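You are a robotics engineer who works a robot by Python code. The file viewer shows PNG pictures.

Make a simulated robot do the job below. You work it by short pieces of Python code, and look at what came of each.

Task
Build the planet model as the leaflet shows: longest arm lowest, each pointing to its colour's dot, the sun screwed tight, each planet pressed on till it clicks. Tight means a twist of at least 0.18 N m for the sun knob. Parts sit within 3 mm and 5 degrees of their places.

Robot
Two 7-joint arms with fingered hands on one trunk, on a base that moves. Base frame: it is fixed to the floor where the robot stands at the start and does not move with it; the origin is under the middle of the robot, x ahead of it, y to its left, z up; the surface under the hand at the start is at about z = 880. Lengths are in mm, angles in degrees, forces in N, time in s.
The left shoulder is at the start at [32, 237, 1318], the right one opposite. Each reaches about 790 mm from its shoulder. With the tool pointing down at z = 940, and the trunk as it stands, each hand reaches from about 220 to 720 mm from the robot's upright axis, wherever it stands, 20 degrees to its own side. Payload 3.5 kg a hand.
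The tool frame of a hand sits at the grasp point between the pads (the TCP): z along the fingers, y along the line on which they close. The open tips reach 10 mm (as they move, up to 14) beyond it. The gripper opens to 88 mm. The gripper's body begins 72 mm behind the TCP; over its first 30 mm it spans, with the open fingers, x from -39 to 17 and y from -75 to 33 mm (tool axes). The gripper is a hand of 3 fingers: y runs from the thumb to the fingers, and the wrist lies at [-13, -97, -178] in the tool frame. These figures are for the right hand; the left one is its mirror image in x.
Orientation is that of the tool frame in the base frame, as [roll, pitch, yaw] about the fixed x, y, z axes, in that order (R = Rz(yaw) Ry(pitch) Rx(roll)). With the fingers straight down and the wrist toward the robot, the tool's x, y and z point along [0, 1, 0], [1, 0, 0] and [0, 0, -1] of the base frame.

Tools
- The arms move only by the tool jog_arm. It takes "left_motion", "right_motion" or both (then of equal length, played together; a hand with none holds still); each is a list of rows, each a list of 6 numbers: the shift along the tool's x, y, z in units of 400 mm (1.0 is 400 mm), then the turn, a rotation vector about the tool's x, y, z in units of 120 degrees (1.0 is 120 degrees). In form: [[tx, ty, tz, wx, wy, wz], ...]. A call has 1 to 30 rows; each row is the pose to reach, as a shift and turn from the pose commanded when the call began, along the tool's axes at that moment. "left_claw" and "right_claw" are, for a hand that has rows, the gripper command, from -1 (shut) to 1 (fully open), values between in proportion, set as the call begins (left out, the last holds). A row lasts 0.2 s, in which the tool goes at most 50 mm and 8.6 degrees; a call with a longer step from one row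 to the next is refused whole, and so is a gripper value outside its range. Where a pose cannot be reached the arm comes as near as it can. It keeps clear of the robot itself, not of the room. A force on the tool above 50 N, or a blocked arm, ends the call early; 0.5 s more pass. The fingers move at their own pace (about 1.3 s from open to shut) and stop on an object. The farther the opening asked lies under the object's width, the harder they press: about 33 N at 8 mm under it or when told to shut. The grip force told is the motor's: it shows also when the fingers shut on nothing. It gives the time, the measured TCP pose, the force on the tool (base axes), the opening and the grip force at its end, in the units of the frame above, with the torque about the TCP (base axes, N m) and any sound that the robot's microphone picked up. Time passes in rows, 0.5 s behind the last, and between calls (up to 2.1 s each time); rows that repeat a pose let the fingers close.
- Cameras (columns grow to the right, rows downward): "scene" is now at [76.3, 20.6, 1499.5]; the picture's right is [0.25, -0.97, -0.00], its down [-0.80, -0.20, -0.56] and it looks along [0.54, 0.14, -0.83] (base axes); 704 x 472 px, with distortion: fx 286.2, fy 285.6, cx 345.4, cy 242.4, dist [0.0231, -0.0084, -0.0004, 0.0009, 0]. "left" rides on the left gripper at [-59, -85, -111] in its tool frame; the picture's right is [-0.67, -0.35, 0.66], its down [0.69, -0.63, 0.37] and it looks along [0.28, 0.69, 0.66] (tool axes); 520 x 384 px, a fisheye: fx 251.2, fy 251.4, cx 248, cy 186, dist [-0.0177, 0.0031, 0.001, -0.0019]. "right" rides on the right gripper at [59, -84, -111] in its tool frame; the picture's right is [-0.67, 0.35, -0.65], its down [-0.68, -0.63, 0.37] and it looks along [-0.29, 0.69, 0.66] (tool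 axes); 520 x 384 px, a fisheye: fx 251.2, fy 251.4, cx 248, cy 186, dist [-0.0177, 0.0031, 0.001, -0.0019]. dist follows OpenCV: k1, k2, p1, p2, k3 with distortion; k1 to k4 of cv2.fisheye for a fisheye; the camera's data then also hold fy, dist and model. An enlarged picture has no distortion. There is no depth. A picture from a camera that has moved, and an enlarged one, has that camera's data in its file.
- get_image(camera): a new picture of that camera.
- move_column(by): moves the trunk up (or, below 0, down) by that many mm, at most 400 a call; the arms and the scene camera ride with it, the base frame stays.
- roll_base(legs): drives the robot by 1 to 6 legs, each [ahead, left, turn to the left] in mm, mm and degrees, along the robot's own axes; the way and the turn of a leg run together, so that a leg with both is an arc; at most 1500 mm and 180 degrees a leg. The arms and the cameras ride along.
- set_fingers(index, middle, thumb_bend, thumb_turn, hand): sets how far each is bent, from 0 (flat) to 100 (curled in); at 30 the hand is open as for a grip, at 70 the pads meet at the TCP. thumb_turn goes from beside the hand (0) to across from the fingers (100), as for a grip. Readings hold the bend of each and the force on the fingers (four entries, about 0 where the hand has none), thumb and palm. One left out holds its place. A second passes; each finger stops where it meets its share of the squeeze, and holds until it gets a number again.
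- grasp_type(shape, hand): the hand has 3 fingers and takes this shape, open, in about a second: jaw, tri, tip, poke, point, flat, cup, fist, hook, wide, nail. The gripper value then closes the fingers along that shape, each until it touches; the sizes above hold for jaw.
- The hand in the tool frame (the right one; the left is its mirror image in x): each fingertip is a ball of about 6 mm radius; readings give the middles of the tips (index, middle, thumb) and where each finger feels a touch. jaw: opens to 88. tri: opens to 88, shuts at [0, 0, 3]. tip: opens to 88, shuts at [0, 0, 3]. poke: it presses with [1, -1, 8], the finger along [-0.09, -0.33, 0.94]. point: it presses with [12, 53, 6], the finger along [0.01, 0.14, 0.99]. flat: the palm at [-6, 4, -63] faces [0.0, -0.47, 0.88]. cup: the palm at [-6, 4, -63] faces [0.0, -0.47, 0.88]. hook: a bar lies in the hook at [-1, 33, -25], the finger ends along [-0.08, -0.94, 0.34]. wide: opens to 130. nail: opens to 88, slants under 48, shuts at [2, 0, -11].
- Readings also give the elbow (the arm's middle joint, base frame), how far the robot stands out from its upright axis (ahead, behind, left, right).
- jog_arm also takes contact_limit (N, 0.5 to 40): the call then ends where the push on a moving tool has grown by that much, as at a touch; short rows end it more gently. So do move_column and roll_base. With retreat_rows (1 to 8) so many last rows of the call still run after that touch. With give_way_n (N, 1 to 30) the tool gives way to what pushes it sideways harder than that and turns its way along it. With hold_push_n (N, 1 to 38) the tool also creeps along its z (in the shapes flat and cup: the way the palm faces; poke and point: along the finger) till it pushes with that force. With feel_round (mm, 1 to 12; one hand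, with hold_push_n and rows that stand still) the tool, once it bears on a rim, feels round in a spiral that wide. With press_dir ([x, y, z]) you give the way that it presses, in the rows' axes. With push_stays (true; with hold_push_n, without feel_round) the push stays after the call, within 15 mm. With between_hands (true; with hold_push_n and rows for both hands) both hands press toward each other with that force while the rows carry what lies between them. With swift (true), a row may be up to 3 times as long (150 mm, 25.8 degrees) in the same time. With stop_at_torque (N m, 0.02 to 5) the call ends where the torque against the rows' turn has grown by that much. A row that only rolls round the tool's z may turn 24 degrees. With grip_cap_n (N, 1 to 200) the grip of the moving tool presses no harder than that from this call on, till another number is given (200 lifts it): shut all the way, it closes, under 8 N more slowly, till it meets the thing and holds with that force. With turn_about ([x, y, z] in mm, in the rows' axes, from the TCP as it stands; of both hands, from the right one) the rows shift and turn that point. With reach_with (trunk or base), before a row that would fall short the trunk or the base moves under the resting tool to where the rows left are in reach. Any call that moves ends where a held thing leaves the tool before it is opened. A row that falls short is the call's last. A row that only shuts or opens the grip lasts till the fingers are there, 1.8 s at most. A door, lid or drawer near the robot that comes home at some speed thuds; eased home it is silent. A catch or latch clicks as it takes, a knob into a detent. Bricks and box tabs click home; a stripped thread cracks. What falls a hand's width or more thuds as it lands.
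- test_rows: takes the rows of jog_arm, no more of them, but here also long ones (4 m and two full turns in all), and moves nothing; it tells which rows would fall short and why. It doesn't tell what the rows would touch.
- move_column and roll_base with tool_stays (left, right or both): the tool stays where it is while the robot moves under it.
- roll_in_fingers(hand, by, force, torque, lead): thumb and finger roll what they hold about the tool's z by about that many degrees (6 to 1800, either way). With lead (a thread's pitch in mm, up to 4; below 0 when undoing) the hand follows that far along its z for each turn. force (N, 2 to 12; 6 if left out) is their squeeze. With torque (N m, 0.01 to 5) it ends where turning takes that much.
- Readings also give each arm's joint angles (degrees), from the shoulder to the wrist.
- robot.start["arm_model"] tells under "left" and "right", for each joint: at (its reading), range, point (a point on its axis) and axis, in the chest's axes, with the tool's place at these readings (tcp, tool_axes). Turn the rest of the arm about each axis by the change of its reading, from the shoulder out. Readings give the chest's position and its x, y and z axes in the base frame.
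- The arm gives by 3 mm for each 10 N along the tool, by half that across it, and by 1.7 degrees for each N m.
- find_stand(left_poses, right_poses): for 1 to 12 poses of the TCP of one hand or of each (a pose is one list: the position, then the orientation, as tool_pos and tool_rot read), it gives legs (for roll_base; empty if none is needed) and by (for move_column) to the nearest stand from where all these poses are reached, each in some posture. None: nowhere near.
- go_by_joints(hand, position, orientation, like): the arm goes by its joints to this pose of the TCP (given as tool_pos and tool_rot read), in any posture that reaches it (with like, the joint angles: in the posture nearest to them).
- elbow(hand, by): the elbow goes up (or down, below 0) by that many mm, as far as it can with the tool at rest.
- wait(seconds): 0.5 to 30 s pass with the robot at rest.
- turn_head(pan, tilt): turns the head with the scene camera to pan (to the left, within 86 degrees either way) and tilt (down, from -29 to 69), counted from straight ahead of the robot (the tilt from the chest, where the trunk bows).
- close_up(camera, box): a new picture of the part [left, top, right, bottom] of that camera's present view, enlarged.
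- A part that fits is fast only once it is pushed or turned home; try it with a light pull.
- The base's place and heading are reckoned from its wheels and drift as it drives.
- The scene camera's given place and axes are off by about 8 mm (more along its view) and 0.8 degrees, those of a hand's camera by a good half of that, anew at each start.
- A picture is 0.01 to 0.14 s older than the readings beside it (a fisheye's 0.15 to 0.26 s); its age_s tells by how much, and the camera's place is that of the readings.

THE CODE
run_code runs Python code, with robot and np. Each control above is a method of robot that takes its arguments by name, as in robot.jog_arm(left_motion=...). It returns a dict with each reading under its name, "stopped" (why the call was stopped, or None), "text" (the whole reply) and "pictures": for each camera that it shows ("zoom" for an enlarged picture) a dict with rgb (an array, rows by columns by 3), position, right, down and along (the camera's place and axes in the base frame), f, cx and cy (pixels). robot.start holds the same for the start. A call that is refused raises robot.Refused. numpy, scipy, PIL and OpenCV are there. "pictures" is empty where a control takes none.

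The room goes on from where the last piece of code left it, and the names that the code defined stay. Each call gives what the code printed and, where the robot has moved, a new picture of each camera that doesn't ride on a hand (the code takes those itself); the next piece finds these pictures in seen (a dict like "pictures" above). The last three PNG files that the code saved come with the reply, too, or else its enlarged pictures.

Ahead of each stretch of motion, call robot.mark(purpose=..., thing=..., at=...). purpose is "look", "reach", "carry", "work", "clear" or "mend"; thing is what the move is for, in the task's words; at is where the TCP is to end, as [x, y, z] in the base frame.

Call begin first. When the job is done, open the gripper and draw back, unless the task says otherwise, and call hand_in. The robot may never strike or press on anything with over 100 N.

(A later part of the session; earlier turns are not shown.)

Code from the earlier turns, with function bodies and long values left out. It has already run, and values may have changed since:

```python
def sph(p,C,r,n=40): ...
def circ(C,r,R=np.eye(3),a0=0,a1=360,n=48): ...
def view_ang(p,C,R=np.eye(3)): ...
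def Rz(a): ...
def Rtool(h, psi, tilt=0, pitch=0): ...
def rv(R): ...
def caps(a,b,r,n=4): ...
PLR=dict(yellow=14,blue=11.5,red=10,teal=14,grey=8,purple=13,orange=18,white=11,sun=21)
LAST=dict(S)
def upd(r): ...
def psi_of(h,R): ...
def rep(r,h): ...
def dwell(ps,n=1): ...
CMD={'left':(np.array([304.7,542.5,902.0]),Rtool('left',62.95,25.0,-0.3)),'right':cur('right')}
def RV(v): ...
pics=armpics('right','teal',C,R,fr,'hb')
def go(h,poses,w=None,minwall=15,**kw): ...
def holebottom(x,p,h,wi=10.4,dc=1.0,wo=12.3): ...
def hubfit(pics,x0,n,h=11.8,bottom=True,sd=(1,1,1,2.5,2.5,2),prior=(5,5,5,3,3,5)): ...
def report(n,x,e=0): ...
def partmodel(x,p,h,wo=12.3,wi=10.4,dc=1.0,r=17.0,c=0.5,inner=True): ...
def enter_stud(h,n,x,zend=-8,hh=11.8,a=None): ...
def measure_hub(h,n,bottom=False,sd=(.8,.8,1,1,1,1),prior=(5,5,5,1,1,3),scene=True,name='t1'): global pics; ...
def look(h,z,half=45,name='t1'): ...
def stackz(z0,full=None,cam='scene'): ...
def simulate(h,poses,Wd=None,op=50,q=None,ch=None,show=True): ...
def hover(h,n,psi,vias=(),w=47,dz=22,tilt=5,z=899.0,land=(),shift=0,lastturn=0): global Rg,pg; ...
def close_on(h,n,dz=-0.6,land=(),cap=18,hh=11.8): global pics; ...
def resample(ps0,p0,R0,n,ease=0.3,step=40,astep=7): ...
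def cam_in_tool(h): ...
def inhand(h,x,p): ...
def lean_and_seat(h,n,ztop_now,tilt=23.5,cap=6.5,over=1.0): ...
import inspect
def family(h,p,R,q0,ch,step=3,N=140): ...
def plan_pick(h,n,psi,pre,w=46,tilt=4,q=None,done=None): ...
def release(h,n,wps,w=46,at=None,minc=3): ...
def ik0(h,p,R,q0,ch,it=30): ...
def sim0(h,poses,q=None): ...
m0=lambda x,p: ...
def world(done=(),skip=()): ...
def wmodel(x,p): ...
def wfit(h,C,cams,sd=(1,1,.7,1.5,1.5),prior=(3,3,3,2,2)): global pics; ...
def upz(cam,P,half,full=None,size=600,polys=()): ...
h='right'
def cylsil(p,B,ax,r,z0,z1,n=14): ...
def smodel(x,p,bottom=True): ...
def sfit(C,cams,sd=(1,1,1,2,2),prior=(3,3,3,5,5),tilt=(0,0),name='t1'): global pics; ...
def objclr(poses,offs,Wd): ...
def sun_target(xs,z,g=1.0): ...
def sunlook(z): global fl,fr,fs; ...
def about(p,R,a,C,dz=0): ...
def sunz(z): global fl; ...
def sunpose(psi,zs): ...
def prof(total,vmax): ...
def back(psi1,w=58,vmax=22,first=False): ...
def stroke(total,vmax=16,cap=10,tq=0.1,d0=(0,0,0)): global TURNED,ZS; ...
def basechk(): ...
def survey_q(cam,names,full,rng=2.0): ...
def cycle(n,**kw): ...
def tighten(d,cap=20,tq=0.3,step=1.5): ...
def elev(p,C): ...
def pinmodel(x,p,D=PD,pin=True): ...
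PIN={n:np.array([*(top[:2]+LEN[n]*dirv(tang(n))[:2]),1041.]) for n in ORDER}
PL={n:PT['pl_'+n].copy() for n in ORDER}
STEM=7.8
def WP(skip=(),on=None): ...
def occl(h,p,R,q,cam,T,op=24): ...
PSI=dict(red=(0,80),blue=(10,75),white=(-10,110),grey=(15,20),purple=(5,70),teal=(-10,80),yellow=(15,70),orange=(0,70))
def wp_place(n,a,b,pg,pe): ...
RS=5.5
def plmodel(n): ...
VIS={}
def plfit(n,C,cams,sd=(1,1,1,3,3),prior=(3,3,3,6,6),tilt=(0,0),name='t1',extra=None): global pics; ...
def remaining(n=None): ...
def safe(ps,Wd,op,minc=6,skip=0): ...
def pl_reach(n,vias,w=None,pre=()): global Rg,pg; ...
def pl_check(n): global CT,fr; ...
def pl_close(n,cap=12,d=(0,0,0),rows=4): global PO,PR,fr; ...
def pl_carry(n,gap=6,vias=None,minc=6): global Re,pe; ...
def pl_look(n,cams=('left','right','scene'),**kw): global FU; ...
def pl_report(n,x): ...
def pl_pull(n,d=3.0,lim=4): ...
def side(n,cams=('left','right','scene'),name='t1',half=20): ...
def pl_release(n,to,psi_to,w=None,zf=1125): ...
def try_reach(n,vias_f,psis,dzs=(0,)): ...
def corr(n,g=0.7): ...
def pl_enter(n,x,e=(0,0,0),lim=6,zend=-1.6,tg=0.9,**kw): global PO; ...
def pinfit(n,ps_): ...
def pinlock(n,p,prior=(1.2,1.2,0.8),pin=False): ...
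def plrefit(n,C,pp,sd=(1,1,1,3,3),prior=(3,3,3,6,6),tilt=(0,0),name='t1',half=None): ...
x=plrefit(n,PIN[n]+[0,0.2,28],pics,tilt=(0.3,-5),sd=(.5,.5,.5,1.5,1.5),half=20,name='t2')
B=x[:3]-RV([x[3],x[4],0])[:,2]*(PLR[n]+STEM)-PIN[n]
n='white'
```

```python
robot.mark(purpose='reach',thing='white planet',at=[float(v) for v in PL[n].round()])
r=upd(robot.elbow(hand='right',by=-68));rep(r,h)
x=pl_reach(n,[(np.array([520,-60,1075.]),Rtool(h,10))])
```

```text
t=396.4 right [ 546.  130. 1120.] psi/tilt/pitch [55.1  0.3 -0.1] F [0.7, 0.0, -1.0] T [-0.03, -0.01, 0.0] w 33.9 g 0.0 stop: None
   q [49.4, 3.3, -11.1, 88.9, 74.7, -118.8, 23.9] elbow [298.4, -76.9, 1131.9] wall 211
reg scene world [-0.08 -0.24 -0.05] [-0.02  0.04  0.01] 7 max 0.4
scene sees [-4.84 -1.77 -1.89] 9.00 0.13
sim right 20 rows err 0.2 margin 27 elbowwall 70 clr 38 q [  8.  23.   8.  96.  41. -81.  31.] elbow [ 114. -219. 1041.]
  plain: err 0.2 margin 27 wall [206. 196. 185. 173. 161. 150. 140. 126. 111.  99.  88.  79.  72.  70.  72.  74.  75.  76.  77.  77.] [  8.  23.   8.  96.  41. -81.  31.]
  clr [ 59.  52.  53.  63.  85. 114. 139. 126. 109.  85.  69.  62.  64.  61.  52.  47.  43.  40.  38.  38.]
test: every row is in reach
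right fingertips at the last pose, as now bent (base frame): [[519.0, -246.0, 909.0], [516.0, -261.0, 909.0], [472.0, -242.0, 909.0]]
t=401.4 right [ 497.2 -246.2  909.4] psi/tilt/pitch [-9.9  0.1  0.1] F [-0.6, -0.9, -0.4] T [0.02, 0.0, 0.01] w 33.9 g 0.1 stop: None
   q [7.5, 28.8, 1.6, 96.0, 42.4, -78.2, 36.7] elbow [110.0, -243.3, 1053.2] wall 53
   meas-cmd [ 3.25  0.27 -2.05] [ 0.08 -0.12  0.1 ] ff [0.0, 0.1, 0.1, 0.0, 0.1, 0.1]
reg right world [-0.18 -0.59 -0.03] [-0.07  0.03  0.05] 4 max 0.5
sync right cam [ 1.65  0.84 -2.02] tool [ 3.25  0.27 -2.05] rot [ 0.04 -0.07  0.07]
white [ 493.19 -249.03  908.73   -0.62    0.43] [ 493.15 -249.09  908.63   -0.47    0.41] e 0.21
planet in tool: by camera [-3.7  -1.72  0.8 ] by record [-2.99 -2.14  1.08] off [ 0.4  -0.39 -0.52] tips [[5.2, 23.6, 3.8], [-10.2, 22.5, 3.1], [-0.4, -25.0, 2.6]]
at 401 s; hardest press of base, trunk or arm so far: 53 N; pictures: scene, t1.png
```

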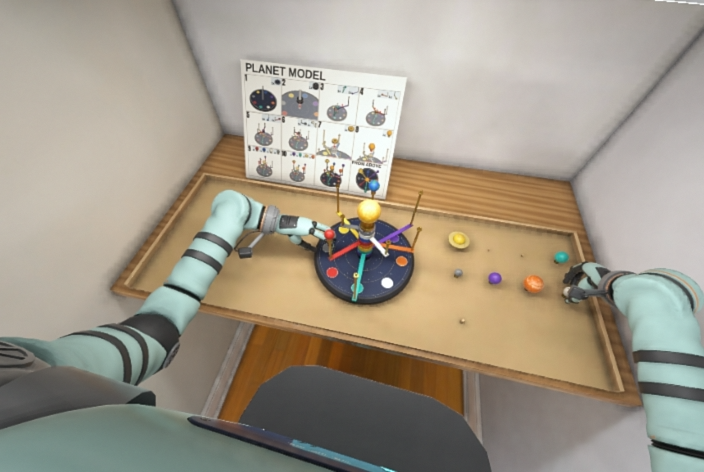

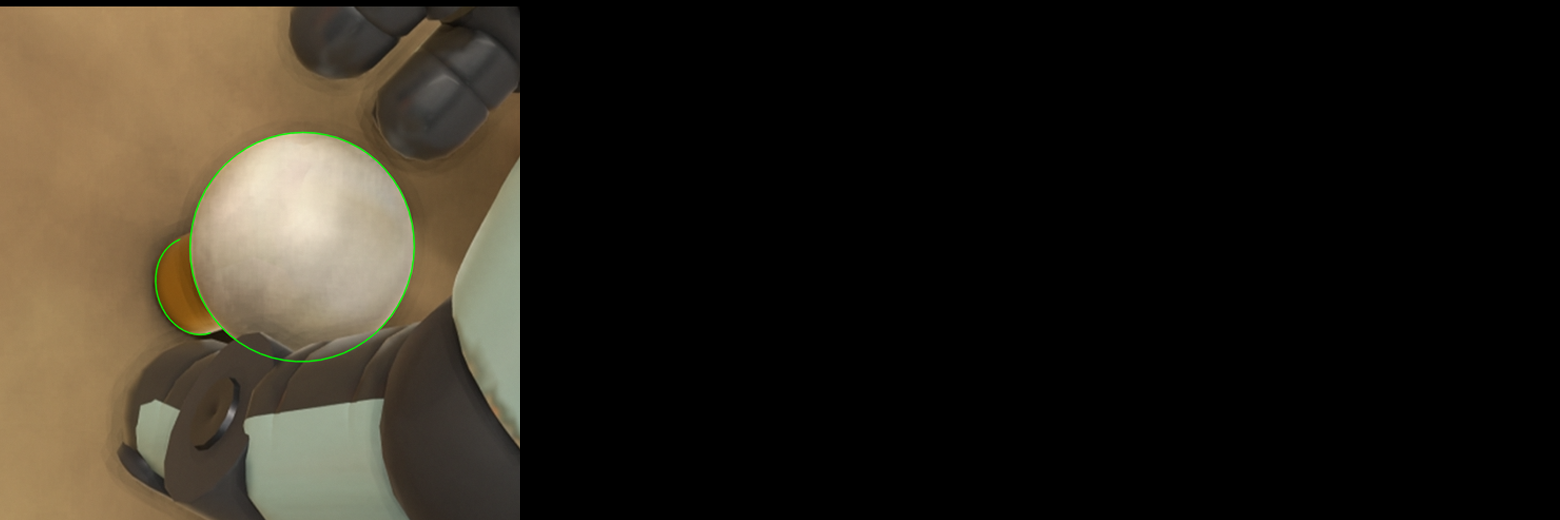

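```python
x=pl_close(n,12,corr(n,0.7),rows=6)
```

```text
t=403.2 right [ 496.1 -244.8  911.3] psi/tilt/pitch [-9.8  0.1  0.1] F [0.0, 0.4, 1.1] T [-0.03, 0.0, -0.01] w 14.6 g 9.6 stop: None
   q [7.3, 28.9, 1.8, 96.4, 42.7, -78.5, 36.8] elbow [110.5, -247.0, 1051.4] wall 49
   meas-cmd [1.63 1.84 0.12] [ 0.06 -0.07  0.16] ff [4.7, 3.3, 0.0, 0.0, 7.8, 0.0]
[[5.7, 12.4, 2.5], [-9.2, 11.4, 2.5], [-0.3, -16.2, 2.7]] [[2.7, 8.2, 3.8], [-7.2, 8.6, 4.1], [-0.1, -12.1, 4.0]]
reg right world [-0.49 -0.41 -0.9 ] [-0.13 -0.01 -0.04] 3 max 0.3
sync right cam [-0.24  0.65 -0.12] tool [1.63 1.84 0.12] rot [0.03 0.02 0.12]
white [ 493.38 -249.26  909.16    2.04    3.29] [ 493.07 -249.09  909.32    1.44    2.77] e 0.21
moved [ 0.32 -0.39  0.17] in tool [-3.29 -1.16  1.85] [-3.12 -0.42  1.67]
at 403 s; hardest press of base, trunk or arm so far: 53 N; pictures: scene, t1.png
```

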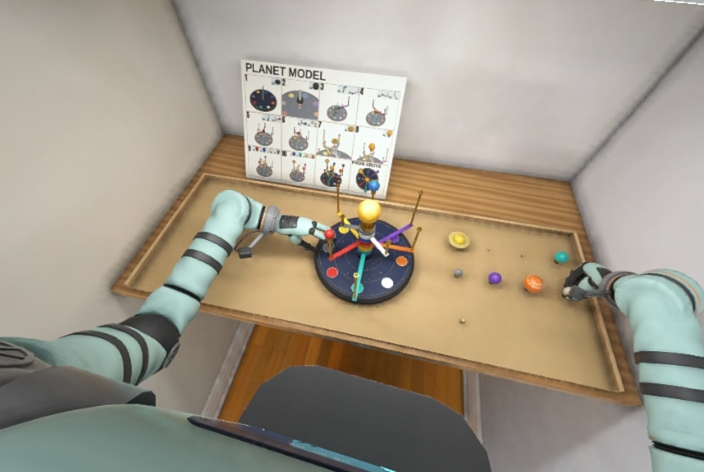

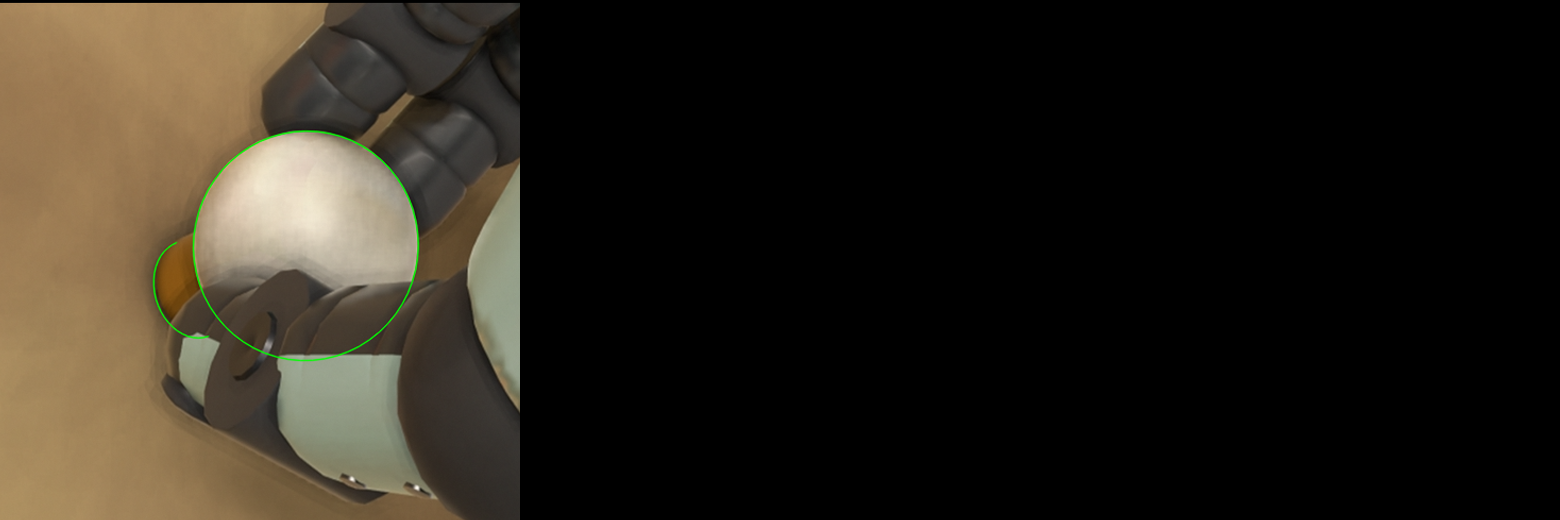

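```python
PO=np.array([-3.1,-1.0,2.8])
r=pl_carry(n,gap=5);x=pl_look(n,cams=('right','scene'),sd=(1.5,1.5,2,3,3),prior=(3,3,3,5,5))
pinlock(n,pics[0]);x=plrefit(n,x[:3],pics,tilt=x[3:5],sd=(.5,.5,.5,2,2),half=22)
```

```text
held [ 48.  48.  49.  56.  64.  65.  62.  64.  71.  85. 102. 123. 137. 148. 133. 111.  91.  75.  66.  64.  70.  62.  42.  22.   7.   4.]
sim right 26 rows err 0.0 margin 27 elbowwall 18 clr 19 q [  48.   13.  -30.   91.  113. -121.   -7.] elbow [ 297. -118. 1129.]
  plain: err 0.0 margin 27 wall [ 49.  48.  45.  42.  38.  34.  31.  28.  25.  22.  19.  18.  18.  24.  33.  44.  57.  73.  89. 106. 123. 139. 151. 161. 169. 170.] [  48.   13.  -30.   91.  113. -121.   -7.]
  clr [ 45.  47.  49.  55.  61.  65.  67.  70.  80.  93. 111. 124. 138. 144. 120.  99.  82.  69.  65.  70.  69.  57.  41.  29.  21.  19.]
test: every row is in reach
right fingertips at the last pose, as now bent (base frame): [[419.0, 164.0, 1073.0], [434.0, 169.0, 1073.0], [434.0, 140.0, 1073.0]]
Traceback (most recent call last):
  File "code194", line 2, in <module>
    r=pl_carry(n,gap=5);x=pl_look(n,cams=('right','scene'),sd=(1.5,1.5,2,3,3),prior=(3,3,3,5,5))
  File "code177", line 8, in pl_carry
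    assert safe(ps,Wd,2*PLR[n]-4 if n!='yellow' else 44,minc) and hc[:-3].min()>8
           ^^^^^^^^^^^^^^^^^^^^^^^^^^^^^^^^^^^^^^^^^^^^^^^^^^^^^^^^^^^^^^^^^^^^^^
AssertionError
at 403 s; hardest press of base, trunk or arm so far: 53 N; pictures: scene
```

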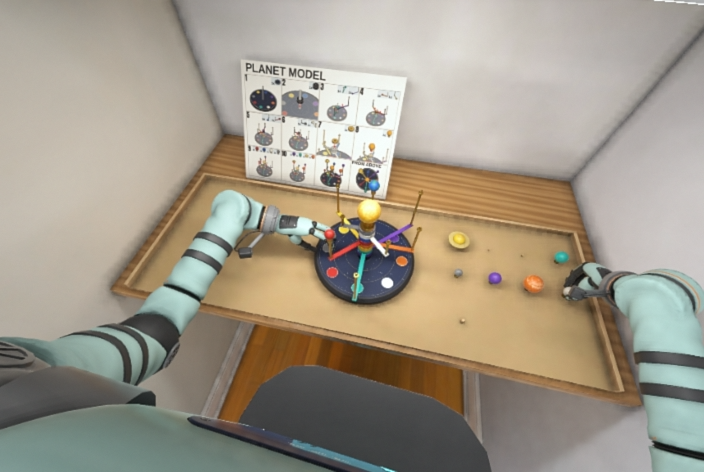

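```python
def vias_far(n,zf=1125):
    def f(pc,pe):
        Rc=CMD[h][1];D=PSI[n][1]-psi_of(h,Rc)[0];m2=np.array([0.5*(pc[0]+pe[0]),15,1085.]);u=(m2-pe)[:2];u/=np.linalg.norm(u)
        return [(pc+[0,0,68],Rc),(np.array([pc[0]*0.85+pe[0]*0.15,min(pc[1]+150,-50),1005.]),Rz(0.08*D)@Rc),(m2,Rz(0.45*D)@Rc),(np.array([*(pe[:2]+u*25),zf]),Rz(0.93*D)@Rc)]
    return f
r=pl_carry(n,gap=5,vias=vias_far(n));x=pl_look(n,cams=('right','scene'),sd=(1.5,1.5,2,3,3),prior=(3,3,3,5,5))
pinlock(n,pics[0]);x=plrefit(n,x[:3],pics,tilt=x[3:5],sd=(.5,.5,.5,2,2),half=22)
```

```text
held [ 48.  48.  49.  56.  60.  48.  36.  37.  53.  60.  74.  91. 111. 109.  93.  80.  68.  58.  51.  49.  50.  54.  60.  56.  42.  22.   7.   4.]
sim right 28 rows err 0.3 margin 25 elbowwall 40 clr 19 q [  46.    8.  -24.   91.  113. -129.   -4.] elbow [ 287. -100. 1116.]
  plain: err 0.3 margin 25 wall [ 49.  48.  45.  42.  40.  46.  56.  68.  82.  95.  95.  95.  95.  96.  97. 100. 104. 110. 116. 123. 131. 140. 148. 157. 168. 179. 189. 189.] [  46.    8.  -24.   91.  113. -129.   -4.]
  clr [ 45.  47.  49.  55.  61.  53.  45.  47.  59.  70.  83. 100. 115.  97.  80.  66.  56.  51.  47.  48.  53.  62.  59.  53.  41.  29.  21.  19.]
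test: every row is in reach
right fingertips at the last pose, as now bent (base frame): [[419.0, 164.0, 1073.0], [434.0, 169.0, 1073.0], [434.0, 140.0, 1073.0]]
t=409.9 right [ 429.9  154.3 1076.1] psi/tilt/pitch [109.8   0.1  -0.1] F [1.4, 0.2, 0.5] T [0.0, -0.06, 0.04] w 13.1 g 11.6 stop: None
   q [47.4, 12.8, -29.1, 92.6, 113.4, -122.0, -5.6] elbow [295.1, -120.4, 1126.9] wall 168
   meas-cmd [ 1.52 -2.48 -0.45] [-0.14  0.01 -0.2 ] ff [6.0, 4.9, 0.0, 0.1, 9.6, 0.0]
reg right world [-0.41  0.23 -0.44] [ 0.01 -0.02  0.22] 5 max 0.4
reg scene world [-0.03 -0.09 -0.02] [ 0.    0.01 -0.01] 7 max 1.4
sync right cam [-1.19 -0.83 -1.36] tool [ 1.52 -2.48 -0.45] rot [-0.13  0.09 -0.24]
white [ 430.35  156.98 1071.29   -5.76    1.79] [ 430.35  157.04 1071.55   -6.11    2.88] e 0.28
centre [-1.29  0.13 30.1 ] bottom [-2.26 -1.92 10.94] tilt [-6.11  2.88] in tool [-2.09  0.02  4.71]
pinlock right [-0.01 -0.13 -0.08] e 0.21
white [ 430.27  156.94 1071.49   -5.64    1.72] [ 430.36  157.09 1071.67   -6.23    3.  ] e 0.30
centre [-1.28  0.19 30.22] bottom [-2.29 -1.9  11.06] tilt [-6.23  3.  ] in tool [-2.12  0.07  4.59]
at 410 s; hardest press of base, trunk or arm so far: 53 N; pictures: scene, t1.png
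```

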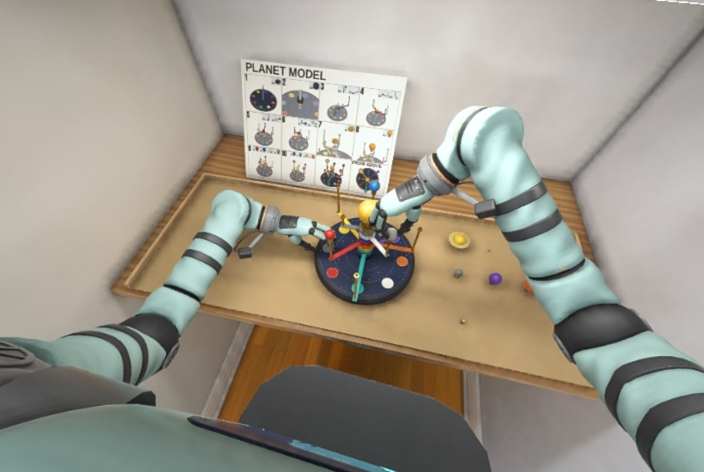

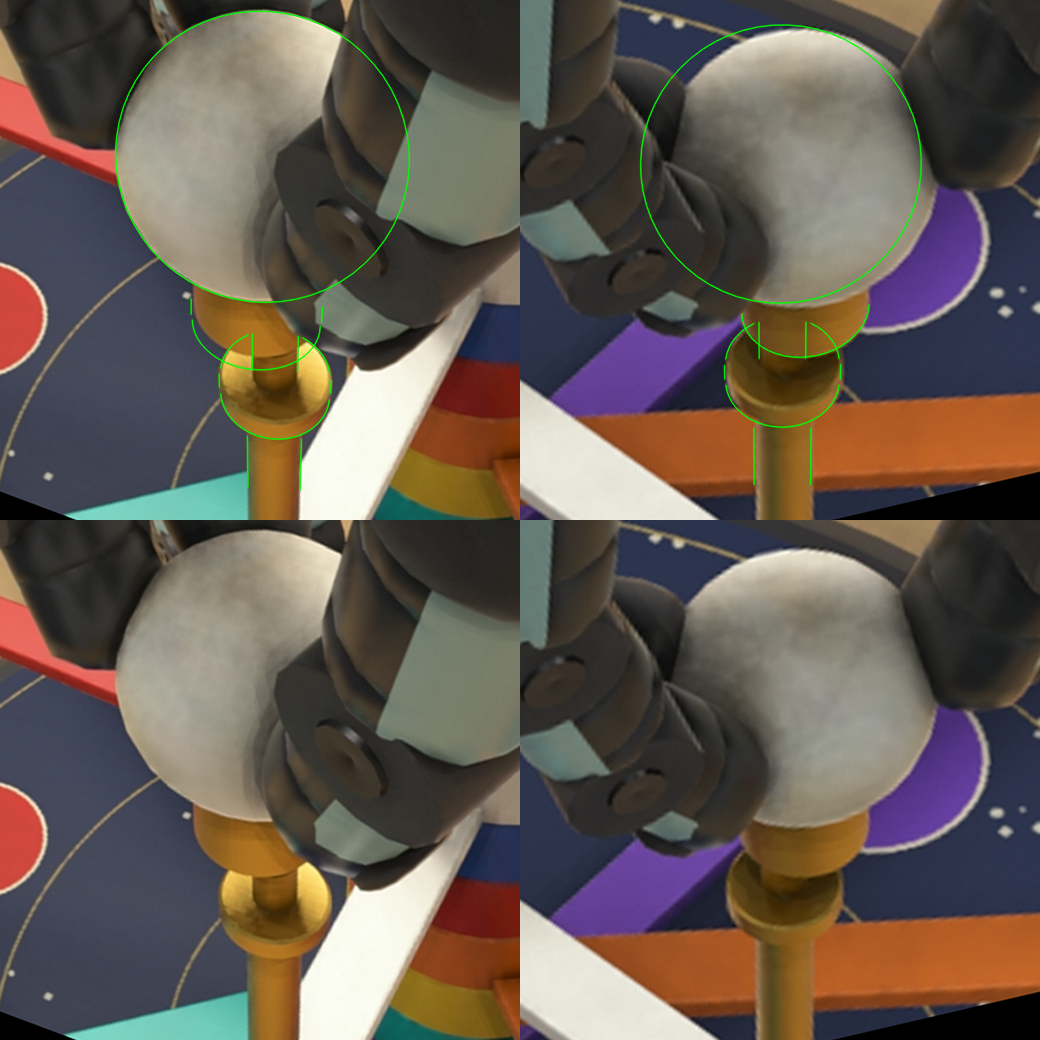

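```python
def occluders(h):
    pc,Rc=CMD[h];T=np.array(LAST[h+'_fingertips'],float);L=[]
    for t in T[:2]: k=[t[0]*1.3,t[1]+11,-24];L+=caps(t,k,7.5,2)+caps(k,[t[0]*1.5,27,-66],10,3)
    t=T[2];k=[t[0],t[1]-10,-18];L+=caps(t,k,8.5,2)+caps(k,[2,-34,-50],12,3)
    L=np.array(L,float);return np.hstack([pc+L[:,:3]@Rc.T,L[:,3:]])
def seenmask(p,l,S,behind=3.0):
    o=p['position'];d=l-o;Ln=np.linalg.norm(d,axis=1);d=d/Ln[:,None];v=S[:,:3]-o;t=d@v.T;dist=np.sqrt(np.maximum((v*v).sum(1)[None]-t*t,0))
    return ~((dist<S[None,:,3])&(t<Ln[:,None]+behind)).any(1)
def runs(mask,minn=3):
    o=[];k=[]
    for i,m in enumerate(list(mask)+[False]):
        if m: k.append(i)
        else:
            if len(k)>=minn: o.append(np.array(k))
            k=[]
    return o
def plmodel(n):
    r=PLR[n];H=r+STEM;S=occluders('right') if USEOCC else np.array([[0,0,0,0.1]])
    def m(x,p):
        C=np.array(x[:3]);R=RV([x[3],x[4],0]);ax=R[:,2];B=C-ax*H;va=view_ang(p,C);el=elev(p,C);key=(id(p),n)
        cand=[sph(p,C,r,72)]+cylsil(p,B,ax,RS,0.5,8.5,12)+([circ(B+ax*0.25,RS-0.1,R,va-88,va+88,30)] if el>0 else [circ(B+ax*0.25,RS-0.1,R,va+95,va+265,30)])
        if n=='yellow': cand+=[circ(C-ax*RINGT/2,RINGR,R,va-88,va+88,50),circ(C+ax*RINGT/2,RINGR,R,va+92,va+268,50)]
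        if key not in VIS:
            VIS[key]=[]
            for i,l in enumerate(cand):
                ok=seenmask(p,l,S)
                if i: ok&=seenmask(p,l,np.array([[*C,r+0.5]]),0 if i>3 else 30)
                if n=='yellow' and i<4:
                    d=l-p['position'];t=((C-p['position'])@ax)/(d@ax);X=p['position']+t[:,None]*d;ok&=~((t<1.0)&(np.linalg.norm(X-C,axis=1)<RINGR+0.8))
                VIS[key]+=[(i,k) for k in runs(ok)]
        return [cand[i][k] for i,k in VIS[key]]
    return m
USEOCC=True;RINGR=24.5;RINGT=1.5
x=plrefit(n,PIN[n]+[-1.3,-1.3,31],pics,tilt=(-1,1),sd=(.7,.7,.7,2,2),half=22)
```

```text
white [ 430.06  156.04 1071.39   -1.42    0.94] [ 429.87  155.7  1071.63   -1.57    1.05] e 0.17
centre [-1.76 -1.2  30.18] bottom [-2.11 -1.73 10.89] tilt [-1.57  1.05] in tool [-1.19 -1.08  4.63]
at 410 s; hardest press of base, trunk or arm so far: 53 N; pictures: t1.png
```

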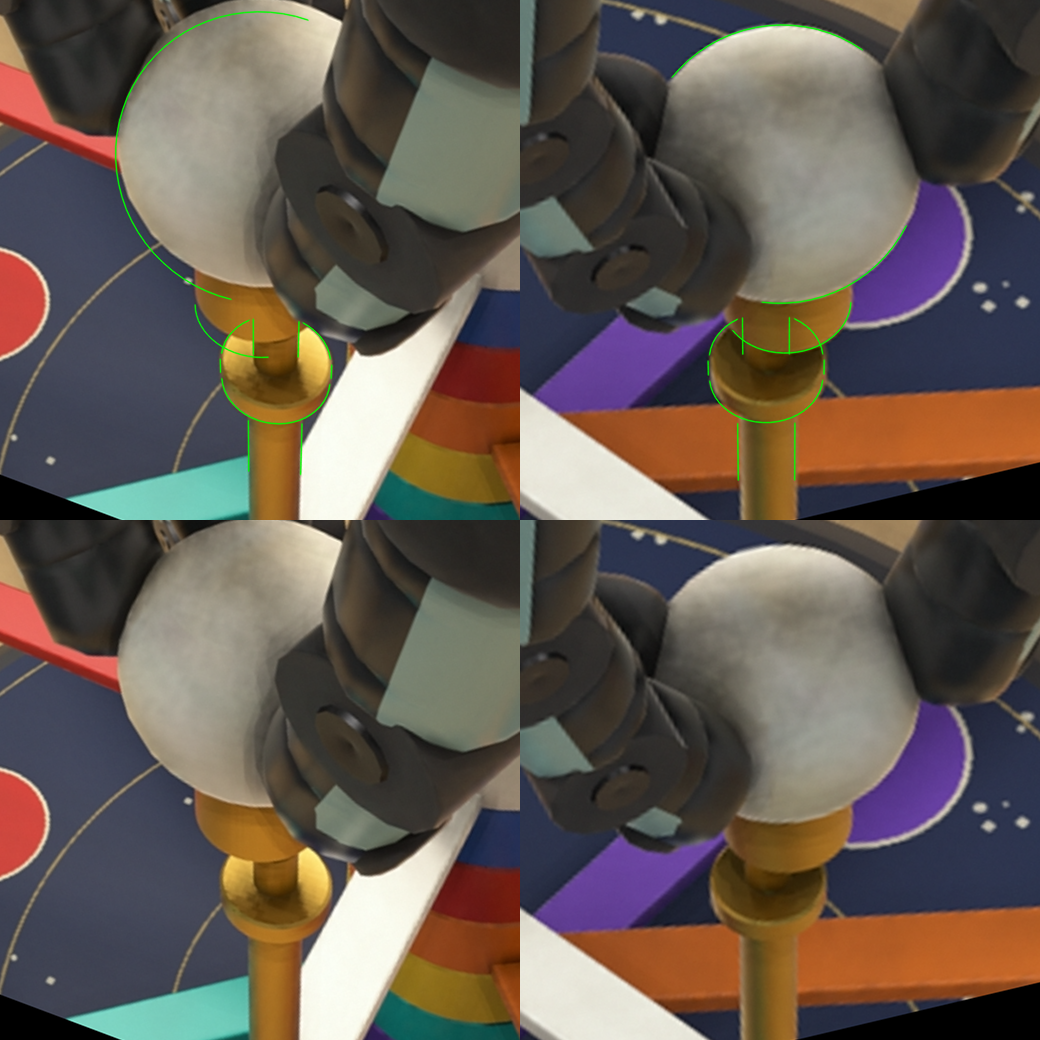

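```python
def pl_align(n,x,e=(0,0,0),tg=0.9,z0=10.0):
    global PO
    pc,Rc=CMD[h];H=PLR[n]+STEM;C=x[:3]-np.array(e);ax=RV([x[3],x[4],0])[:,2];B=C-ax*H;PO=Rc.T@(C-pc)
    v=np.array([-x[3]*tg,-x[4]*tg,0]);dR=RV(v);pt=PIN[n]+[0,0,z0]+dR@(pc-B);k=max(2,int(np.ceil(np.linalg.norm(v)/4)))
    return go(h,dwell([(pc+(pt-pc)*t,RV(v*t)@Rc) for t in np.arange(1,k+1)/k]),contact_limit=3)
def pl_meas(n,cams=('right','scene'),tilt=(0,0),sd=(1.2,1.2,1.5,2.5,2.5),half=None):
    x=pl_look(n,cams=cams,sd=sd,prior=(3,3,3,5,5),tilt=tilt)
    for p in pics:
        if p['cam']!='scene': pinlock(n,p)
    return plrefit(n,x[:3],pics,tilt=x[3:5],sd=(.5,.5,.7,1.5,1.5),half=half or PLR[n]+10)
x[0]+=0.1;x[1]+=0.1;x[2]+=0.3
r=pl_align(n,x,e=(0,-0.4,0),tg=0.7);x=pl_meas(n)
```

```text
t=410.7 right [ 431.   156.7 1075.3] psi/tilt/pitch [109.81  -1.     0.7 ] F [0.0, 1.3, -0.6] T [-0.01, -0.06, 0.02] w 13.1 g 11.8 stop: None
   q [46.6, 12.3, -28.3, 92.9, 112.2, -121.3, -7.3] elbow [292.0, -119.9, 1122.0] wall 169
   meas-cmd [ 0.9  -0.39  0.24] [-0.07 -0.05 -0.12] ff [5.9, 4.9, 0.1, 0.1, 9.6, 0.1]
reg right world [-1.74 -0.84 -1.87] [ 0.1  -0.18  0.31] 4 max 1.8
reg scene world [-0.07 -0.09  0.06] [-0.01  0.02  0.02] 7 max 1.1
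sync right cam [-1.79 -0.62 -1.38] tool [ 0.9  -0.39  0.24] rot [-0.06  0.09 -0.1 ]
white [ 431.31  156.8  1071.15    0.33    0.87] [ 431.56  157.02 1070.95   -0.54    0.7 ] e 0.31
centre [-0.07  0.12 29.51] bottom [-0.31 -0.06 10.21] tilt [-0.54  0.7 ] in tool [-1.5  -0.52  3.93]
pinlock right [-0.32 -0.18 -0.19] e 0.20
white [ 431.57  156.94 1071.15    0.37    1.22] [ 431.48  157.05 1071.11   -0.35    0.72] e 0.20
centre [-0.15  0.15 29.67] bottom [-0.39  0.03 10.37] tilt [-0.35  0.72] in tool [-1.44 -0.47  3.77]
at 411 s; hardest press of base, trunk or arm so far: 53 N; pictures: scene, t1.png
```

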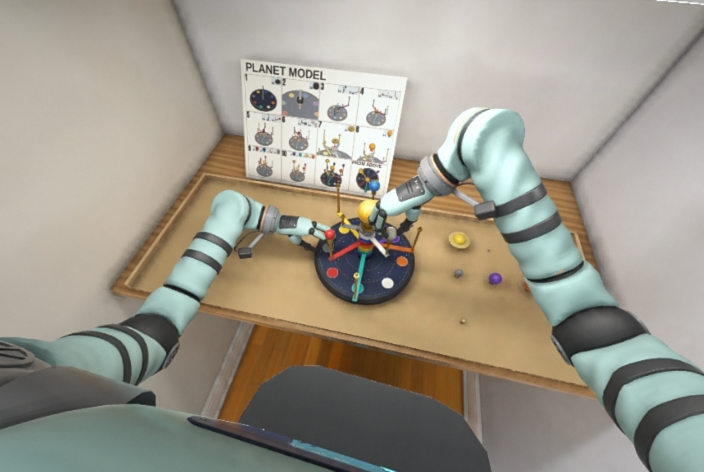

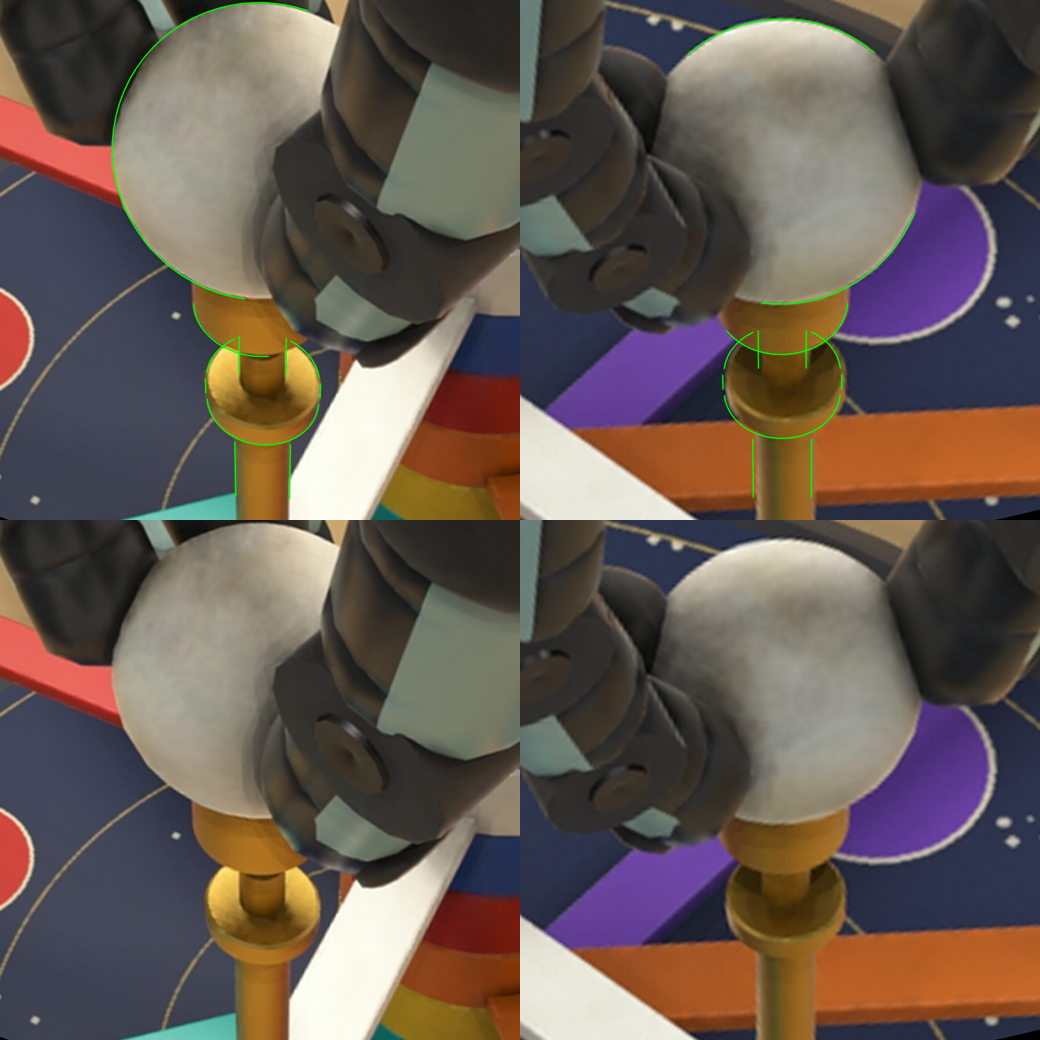

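```python
def pl_press(n,x,cams=('right','scene'),**kw):
    robot.mark(purpose='work',thing=n+' planet',at=[float(v) for v in (CMD[h][0]-[0,0,11]).round()])
    r=pl_enter(n,x,tg=0.5,**kw)
    if r['snap']: pl_pull(n,2.7)
    side(n,cams);return r['snap']
ok=pl_press(n,x,zend=-2.0);print(ok)
```

```text
clr 9.7
t=413.0 right [ 430.   155.8 1064.9] psi/tilt/pitch [110.02  -1.6    0.8 ] F [-0.4, -0.4, 3.2] T [-0.02, -0.01, -0.01] w 13.5 g 11.8 stop: None
   q [45.7, 12.9, -29.4, 92.7, 110.3, -118.8, -9.8] elbow [287.4, -122.0, 1118.8] wall 167
    ['heard: snap']
   meas-cmd [-0.18 -1.03  2.41] [ 0.07 -0.25  0.11] ff [6.8, 6.6, 0.0, 0.0, 11.0, 0.1]
now at -2.0
t=414.3 right [ 429.8  156.9 1065.9] psi/tilt/pitch [109.92  -1.5    0.6 ] F [-0.2, -0.3, -0.4] T [-0.03, 0.03, 0.02] w 13.5 g 12.5 stop: None
   q [45.8, 12.9, -29.5, 92.9, 110.4, -118.8, -9.5] elbow [287.4, -122.0, 1118.8] wall 167
   meas-cmd [-0.38  0.07  0.71] [-0.15 -0.22  0.  ] ff [5.9, 6.0, 0.0, 0.0, 10.5, 0.0]
['left_mean force: [0.04, -0.01, 0.28]', 'right_mean force: [-0.47, 0.18, 0.02]']
True
at 414 s; hardest press of base, trunk or arm so far: 53 N; pictures: scene, t1.png
```

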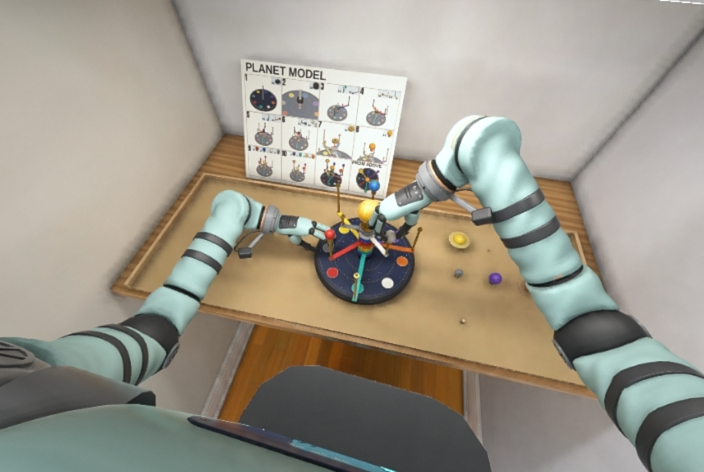

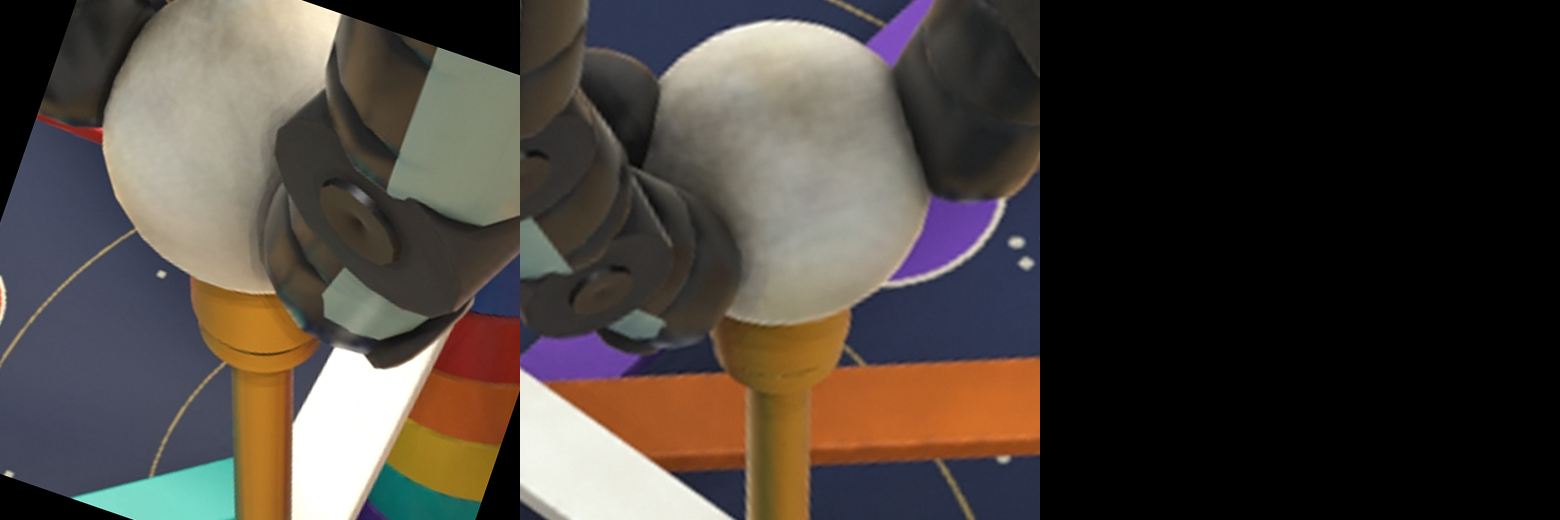

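```python
r=pl_pull(n,2.0);side(n,('right','scene'))
def pl_press(n,x,cams=('right','scene'),**kw):
    robot.mark(purpose='work',thing=n+' planet',at=[float(v) for v in (CMD[h][0]-[0,0,11]).round()])
    r=pl_enter(n,x,tg=0.5,**kw)
    if r['snap']: pl_pull(n,float(np.clip(1.9+0.7*r['right_force'][2],1.5,4.5)),lim=7)
    side(n,cams);return r['snap']
```

```text
t=415.7 right [ 430.   157.2 1066.9] psi/tilt/pitch [109.92  -1.5    0.7 ] F [0.5, 0.9, -1.7] T [0.01, 0.02, 0.0] w 13.6 g 12.1 stop: stopped in row 4 (right hand): the force on the tool changed by as much as was asked; the commanded pose now lies on the row's line, as far along as the tool got
   q [45.9, 13.1, -29.5, 93.1, 110.7, -118.8, -9.4] elbow [295.2, -121.5, 1122.5] wall 167
   meas-cmd [-0.18  0.37  0.  ] [-0.06 -0.19  0.01] ff [5.6, 5.7, 0.0, 0.0, 8.7, 0.1]
[]
at 416 s; hardest press of base, trunk or arm so far: 53 N; pictures: scene, t1.png
```

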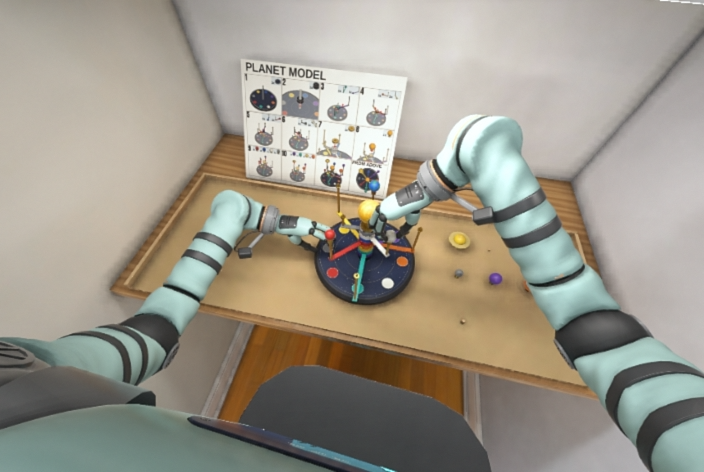

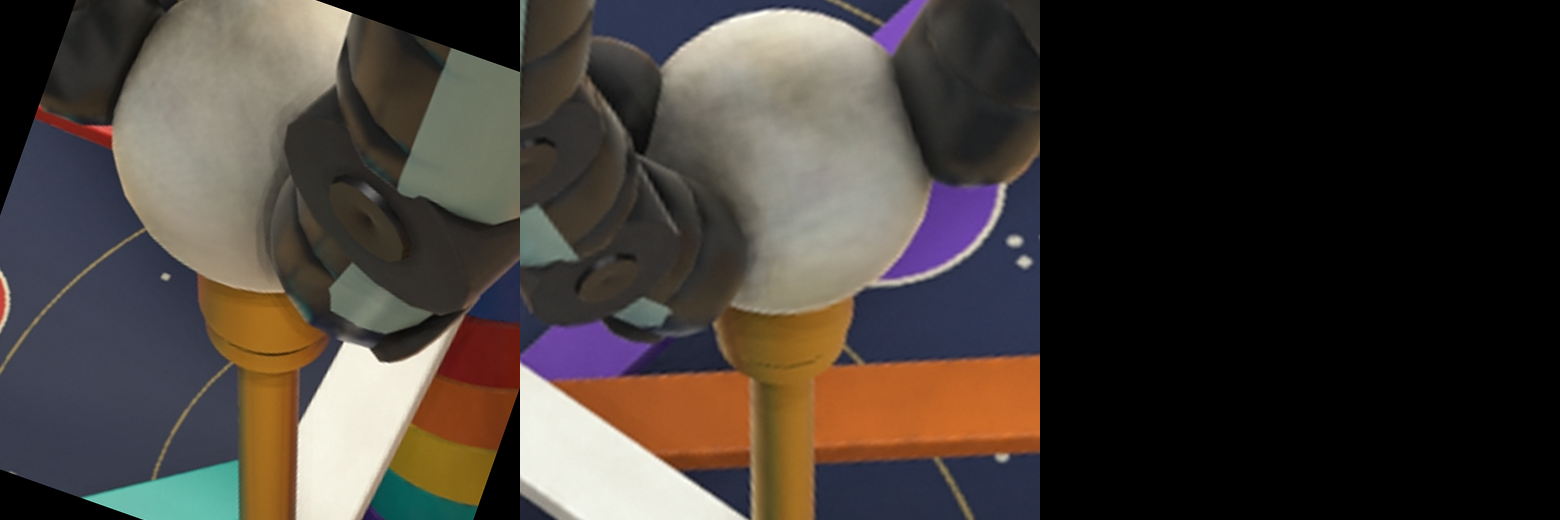

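```python
r=pl_release('white',[450,95,1118],80,zf=1115)
n='grey';POF=np.array([-2.4,-0.5,2.0])
try_reach(n,lambda a:[(np.array([475,10,1060.]),Rtool(h,a+20))],(15,0))
```

```text
sim right 8 rows err 0.2 margin 36 elbowwall 105 clr 4 q [  45.   25.  -25.  107.  105. -114.   18.] elbow [ 290. -184. 1136.]
  plain: err 0.2 margin 36 wall [167. 165. 160. 148. 134. 121. 111. 105.] [  45.   25.  -25.  107.  105. -114.   18.]
  clr [ 4. 11. 31. 32. 32. 36. 42. 48.]
test: every row is in reach
right fingertips at the last pose, as now bent (base frame): [[448.0, 106.0, 1115.0], [461.0, 103.0, 1115.0], [448.0, 79.0, 1116.0]]
t=418.8 right [ 450.9   92.3 1116.7] psi/tilt/pitch [79.8 -0.3  0.1] F [-0.1, -1.2, 0.3] T [-0.01, -0.02, 0.04] w 33.2 g 0.1 stop: None
   q [44.8, 25.0, -24.6, 107.3, 104.6, -114.0, 17.7] elbow [286.5, -185.4, 1135.8] wall 103
   meas-cmd [ 0.9 -2.7 -1.3] [ 0.05 -0.31 -0.2 ] ff [0.1, 0.1, 0.0, 0.0, 0.0, 0.1]
0 15 wall 72 margin 28 clr 29
0 0 wall 75 margin 25 clr 31
at 419 s; hardest press of base, trunk or arm so far: 53 N; pictures: scene
```

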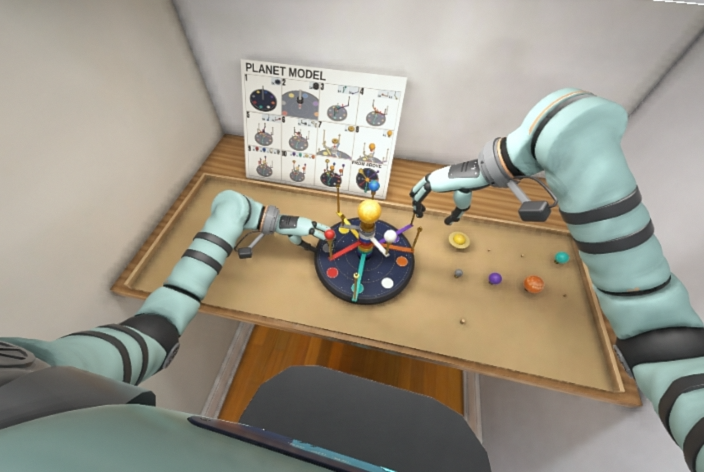

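```python
PSI['grey']=(25,20)
x=pl_reach(n,[(np.array([475,5,1065.]),Rtool(h,45))])
```

```text
reg scene world [-0.05 -0.12  0.01] [-0.01  0.02  0.01] 6 max 0.3
scene sees [ 0.03  0.24 -0.06] 0.03 0.69
sim right 13 rows err 0.2 margin 30 elbowwall 66 clr 29 q [ 15.  22. -23. 101.  45. -80.  29.] elbow [ 150. -199. 1041.]
  plain: err 0.2 margin 30 wall [96. 85. 74. 66. 73. 83. 90. 93. 94. 95. 95. 96. 96.] [ 15.  22. -23. 101.  45. -80.  29.]
  clr [47. 41. 45. 64. 70. 79. 59. 44. 38. 35. 31. 30. 29.]
test: every row is in reach
right fingertips at the last pose, as now bent (base frame): [[500.0, 3.0, 907.0], [507.0, -9.0, 907.0], [460.0, -21.0, 907.0]]
Traceback (most recent call last):
  File "code201", line 2, in <module>
    x=pl_reach(n,[(np.array([475,5,1065.]),Rtool(h,45))])
  File "code175", line 37, in pl_reach
    r=go(h,ps,w=w);assert not r['stopped']
  File "code81", line 21, in go
    return _go(h,poses,w,**kw)
  File "code57", line 5, in go
    r=upd(robot.jog_arm(**a,**kw));rep(r,h)
          ~~~~~~~~~~~~~^^^^^^^^^^
Refused: row 3 steps farther than a row can; nothing moved
at 419 s; hardest press of base, trunk or arm so far: 53 N; pictures: scene, 2890_zoom.png, 2891_zoom.png, 2892_zoom.png
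```

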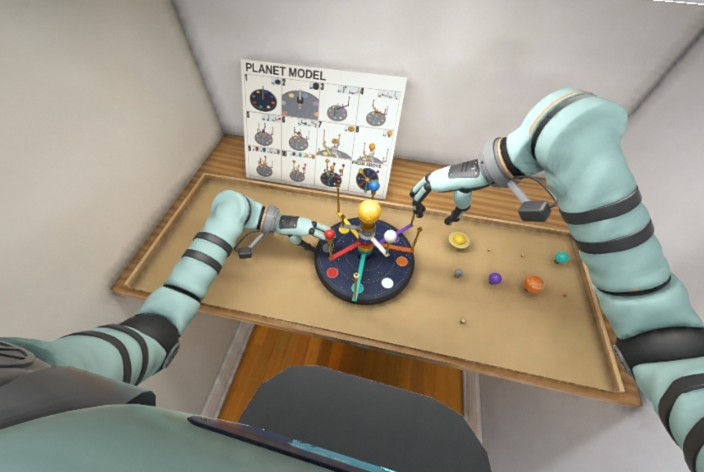

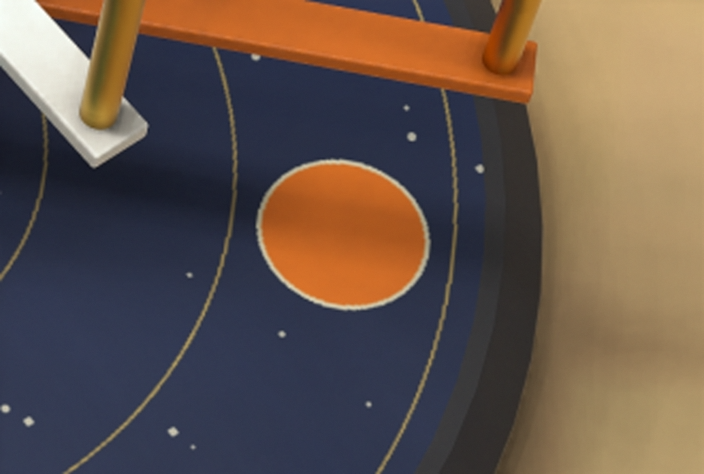

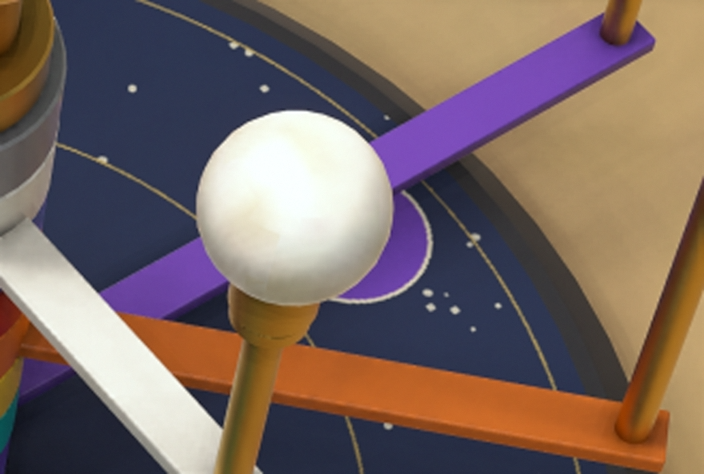

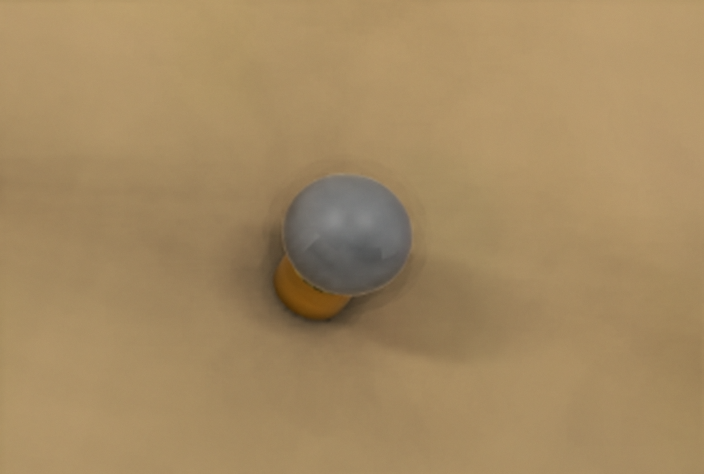

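```python
exec(inspect.getsource(pl_reach).replace('astep=12','astep=8'))
x=pl_reach(n,[(np.array([475,5,1065.]),Rtool(h,45))])
```

```text
reg scene world [-0.05 -0.12  0.01] [-0.01  0.02  0.01] 6 max 0.3
scene sees [ 0.03  0.23 -0.05] 0.03 0.69
sim right 15 rows err 0.2 margin 30 elbowwall 67 clr 29 q [ 15.  22. -23. 101.  45. -80.  29.] elbow [ 150. -199. 1041.]
  plain: err 0.2 margin 30 wall [99. 91. 83. 76. 69. 67. 75. 84. 91. 93. 94. 95. 95. 96. 96.] [ 15.  22. -23. 101.  45. -80.  29.]
  clr [50. 44. 41. 44. 55. 69. 71. 80. 58. 43. 38. 35. 31. 30. 29.]
test: every row is in reach
right fingertips at the last pose, as now bent (base frame): [[500.0, 3.0, 907.0], [507.0, -9.0, 907.0], [460.0, -21.0, 907.0]]
t=421.9 right [483.7 -14.7 909. ] psi/tilt/pitch [25.  -0.2  0.3] F [-0.3, 0.0, 0.6] T [0.0, 0.05, 0.01] w 29.9 g 0.0 stop: None
   q [14.7, 22.4, -23.1, 101.9, 45.3, -79.2, 28.8] elbow [149.8, -201.3, 1043.0] wall 93
   meas-cmd [ 1.07 -2.21  0.38] [-0.05 -0.36  0.  ] ff [0.1, 0.0, 0.0, 0.0, 0.1, 0.1]
reg right world [-2.19 -0.09 -0.05] [ 0.03 -0.07  0.16] 6 max 0.7
sync right cam [ 0.22 -1.67  1.55] tool [ 1.07 -2.21  0.38] rot [ 0.  -0.3 -0.1]
grey [482.44 -14.64 907.53   0.34   2.3 ] [482.37 -14.54 907.56   0.01   1.61] e 0.21
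planet in tool: by camera [-0.13 -0.46  2.5 ] by record [-1.2  -0.35  2.61] off [-0.83  0.34  0.94] tips [[4.8, 21.1, 3.5], [-8.5, 20.3, 2.6], [0.7, -21.5, 2.1]]
at 422 s; hardest press of base, trunk or arm so far: 53 N; pictures: scene, t1.png
```

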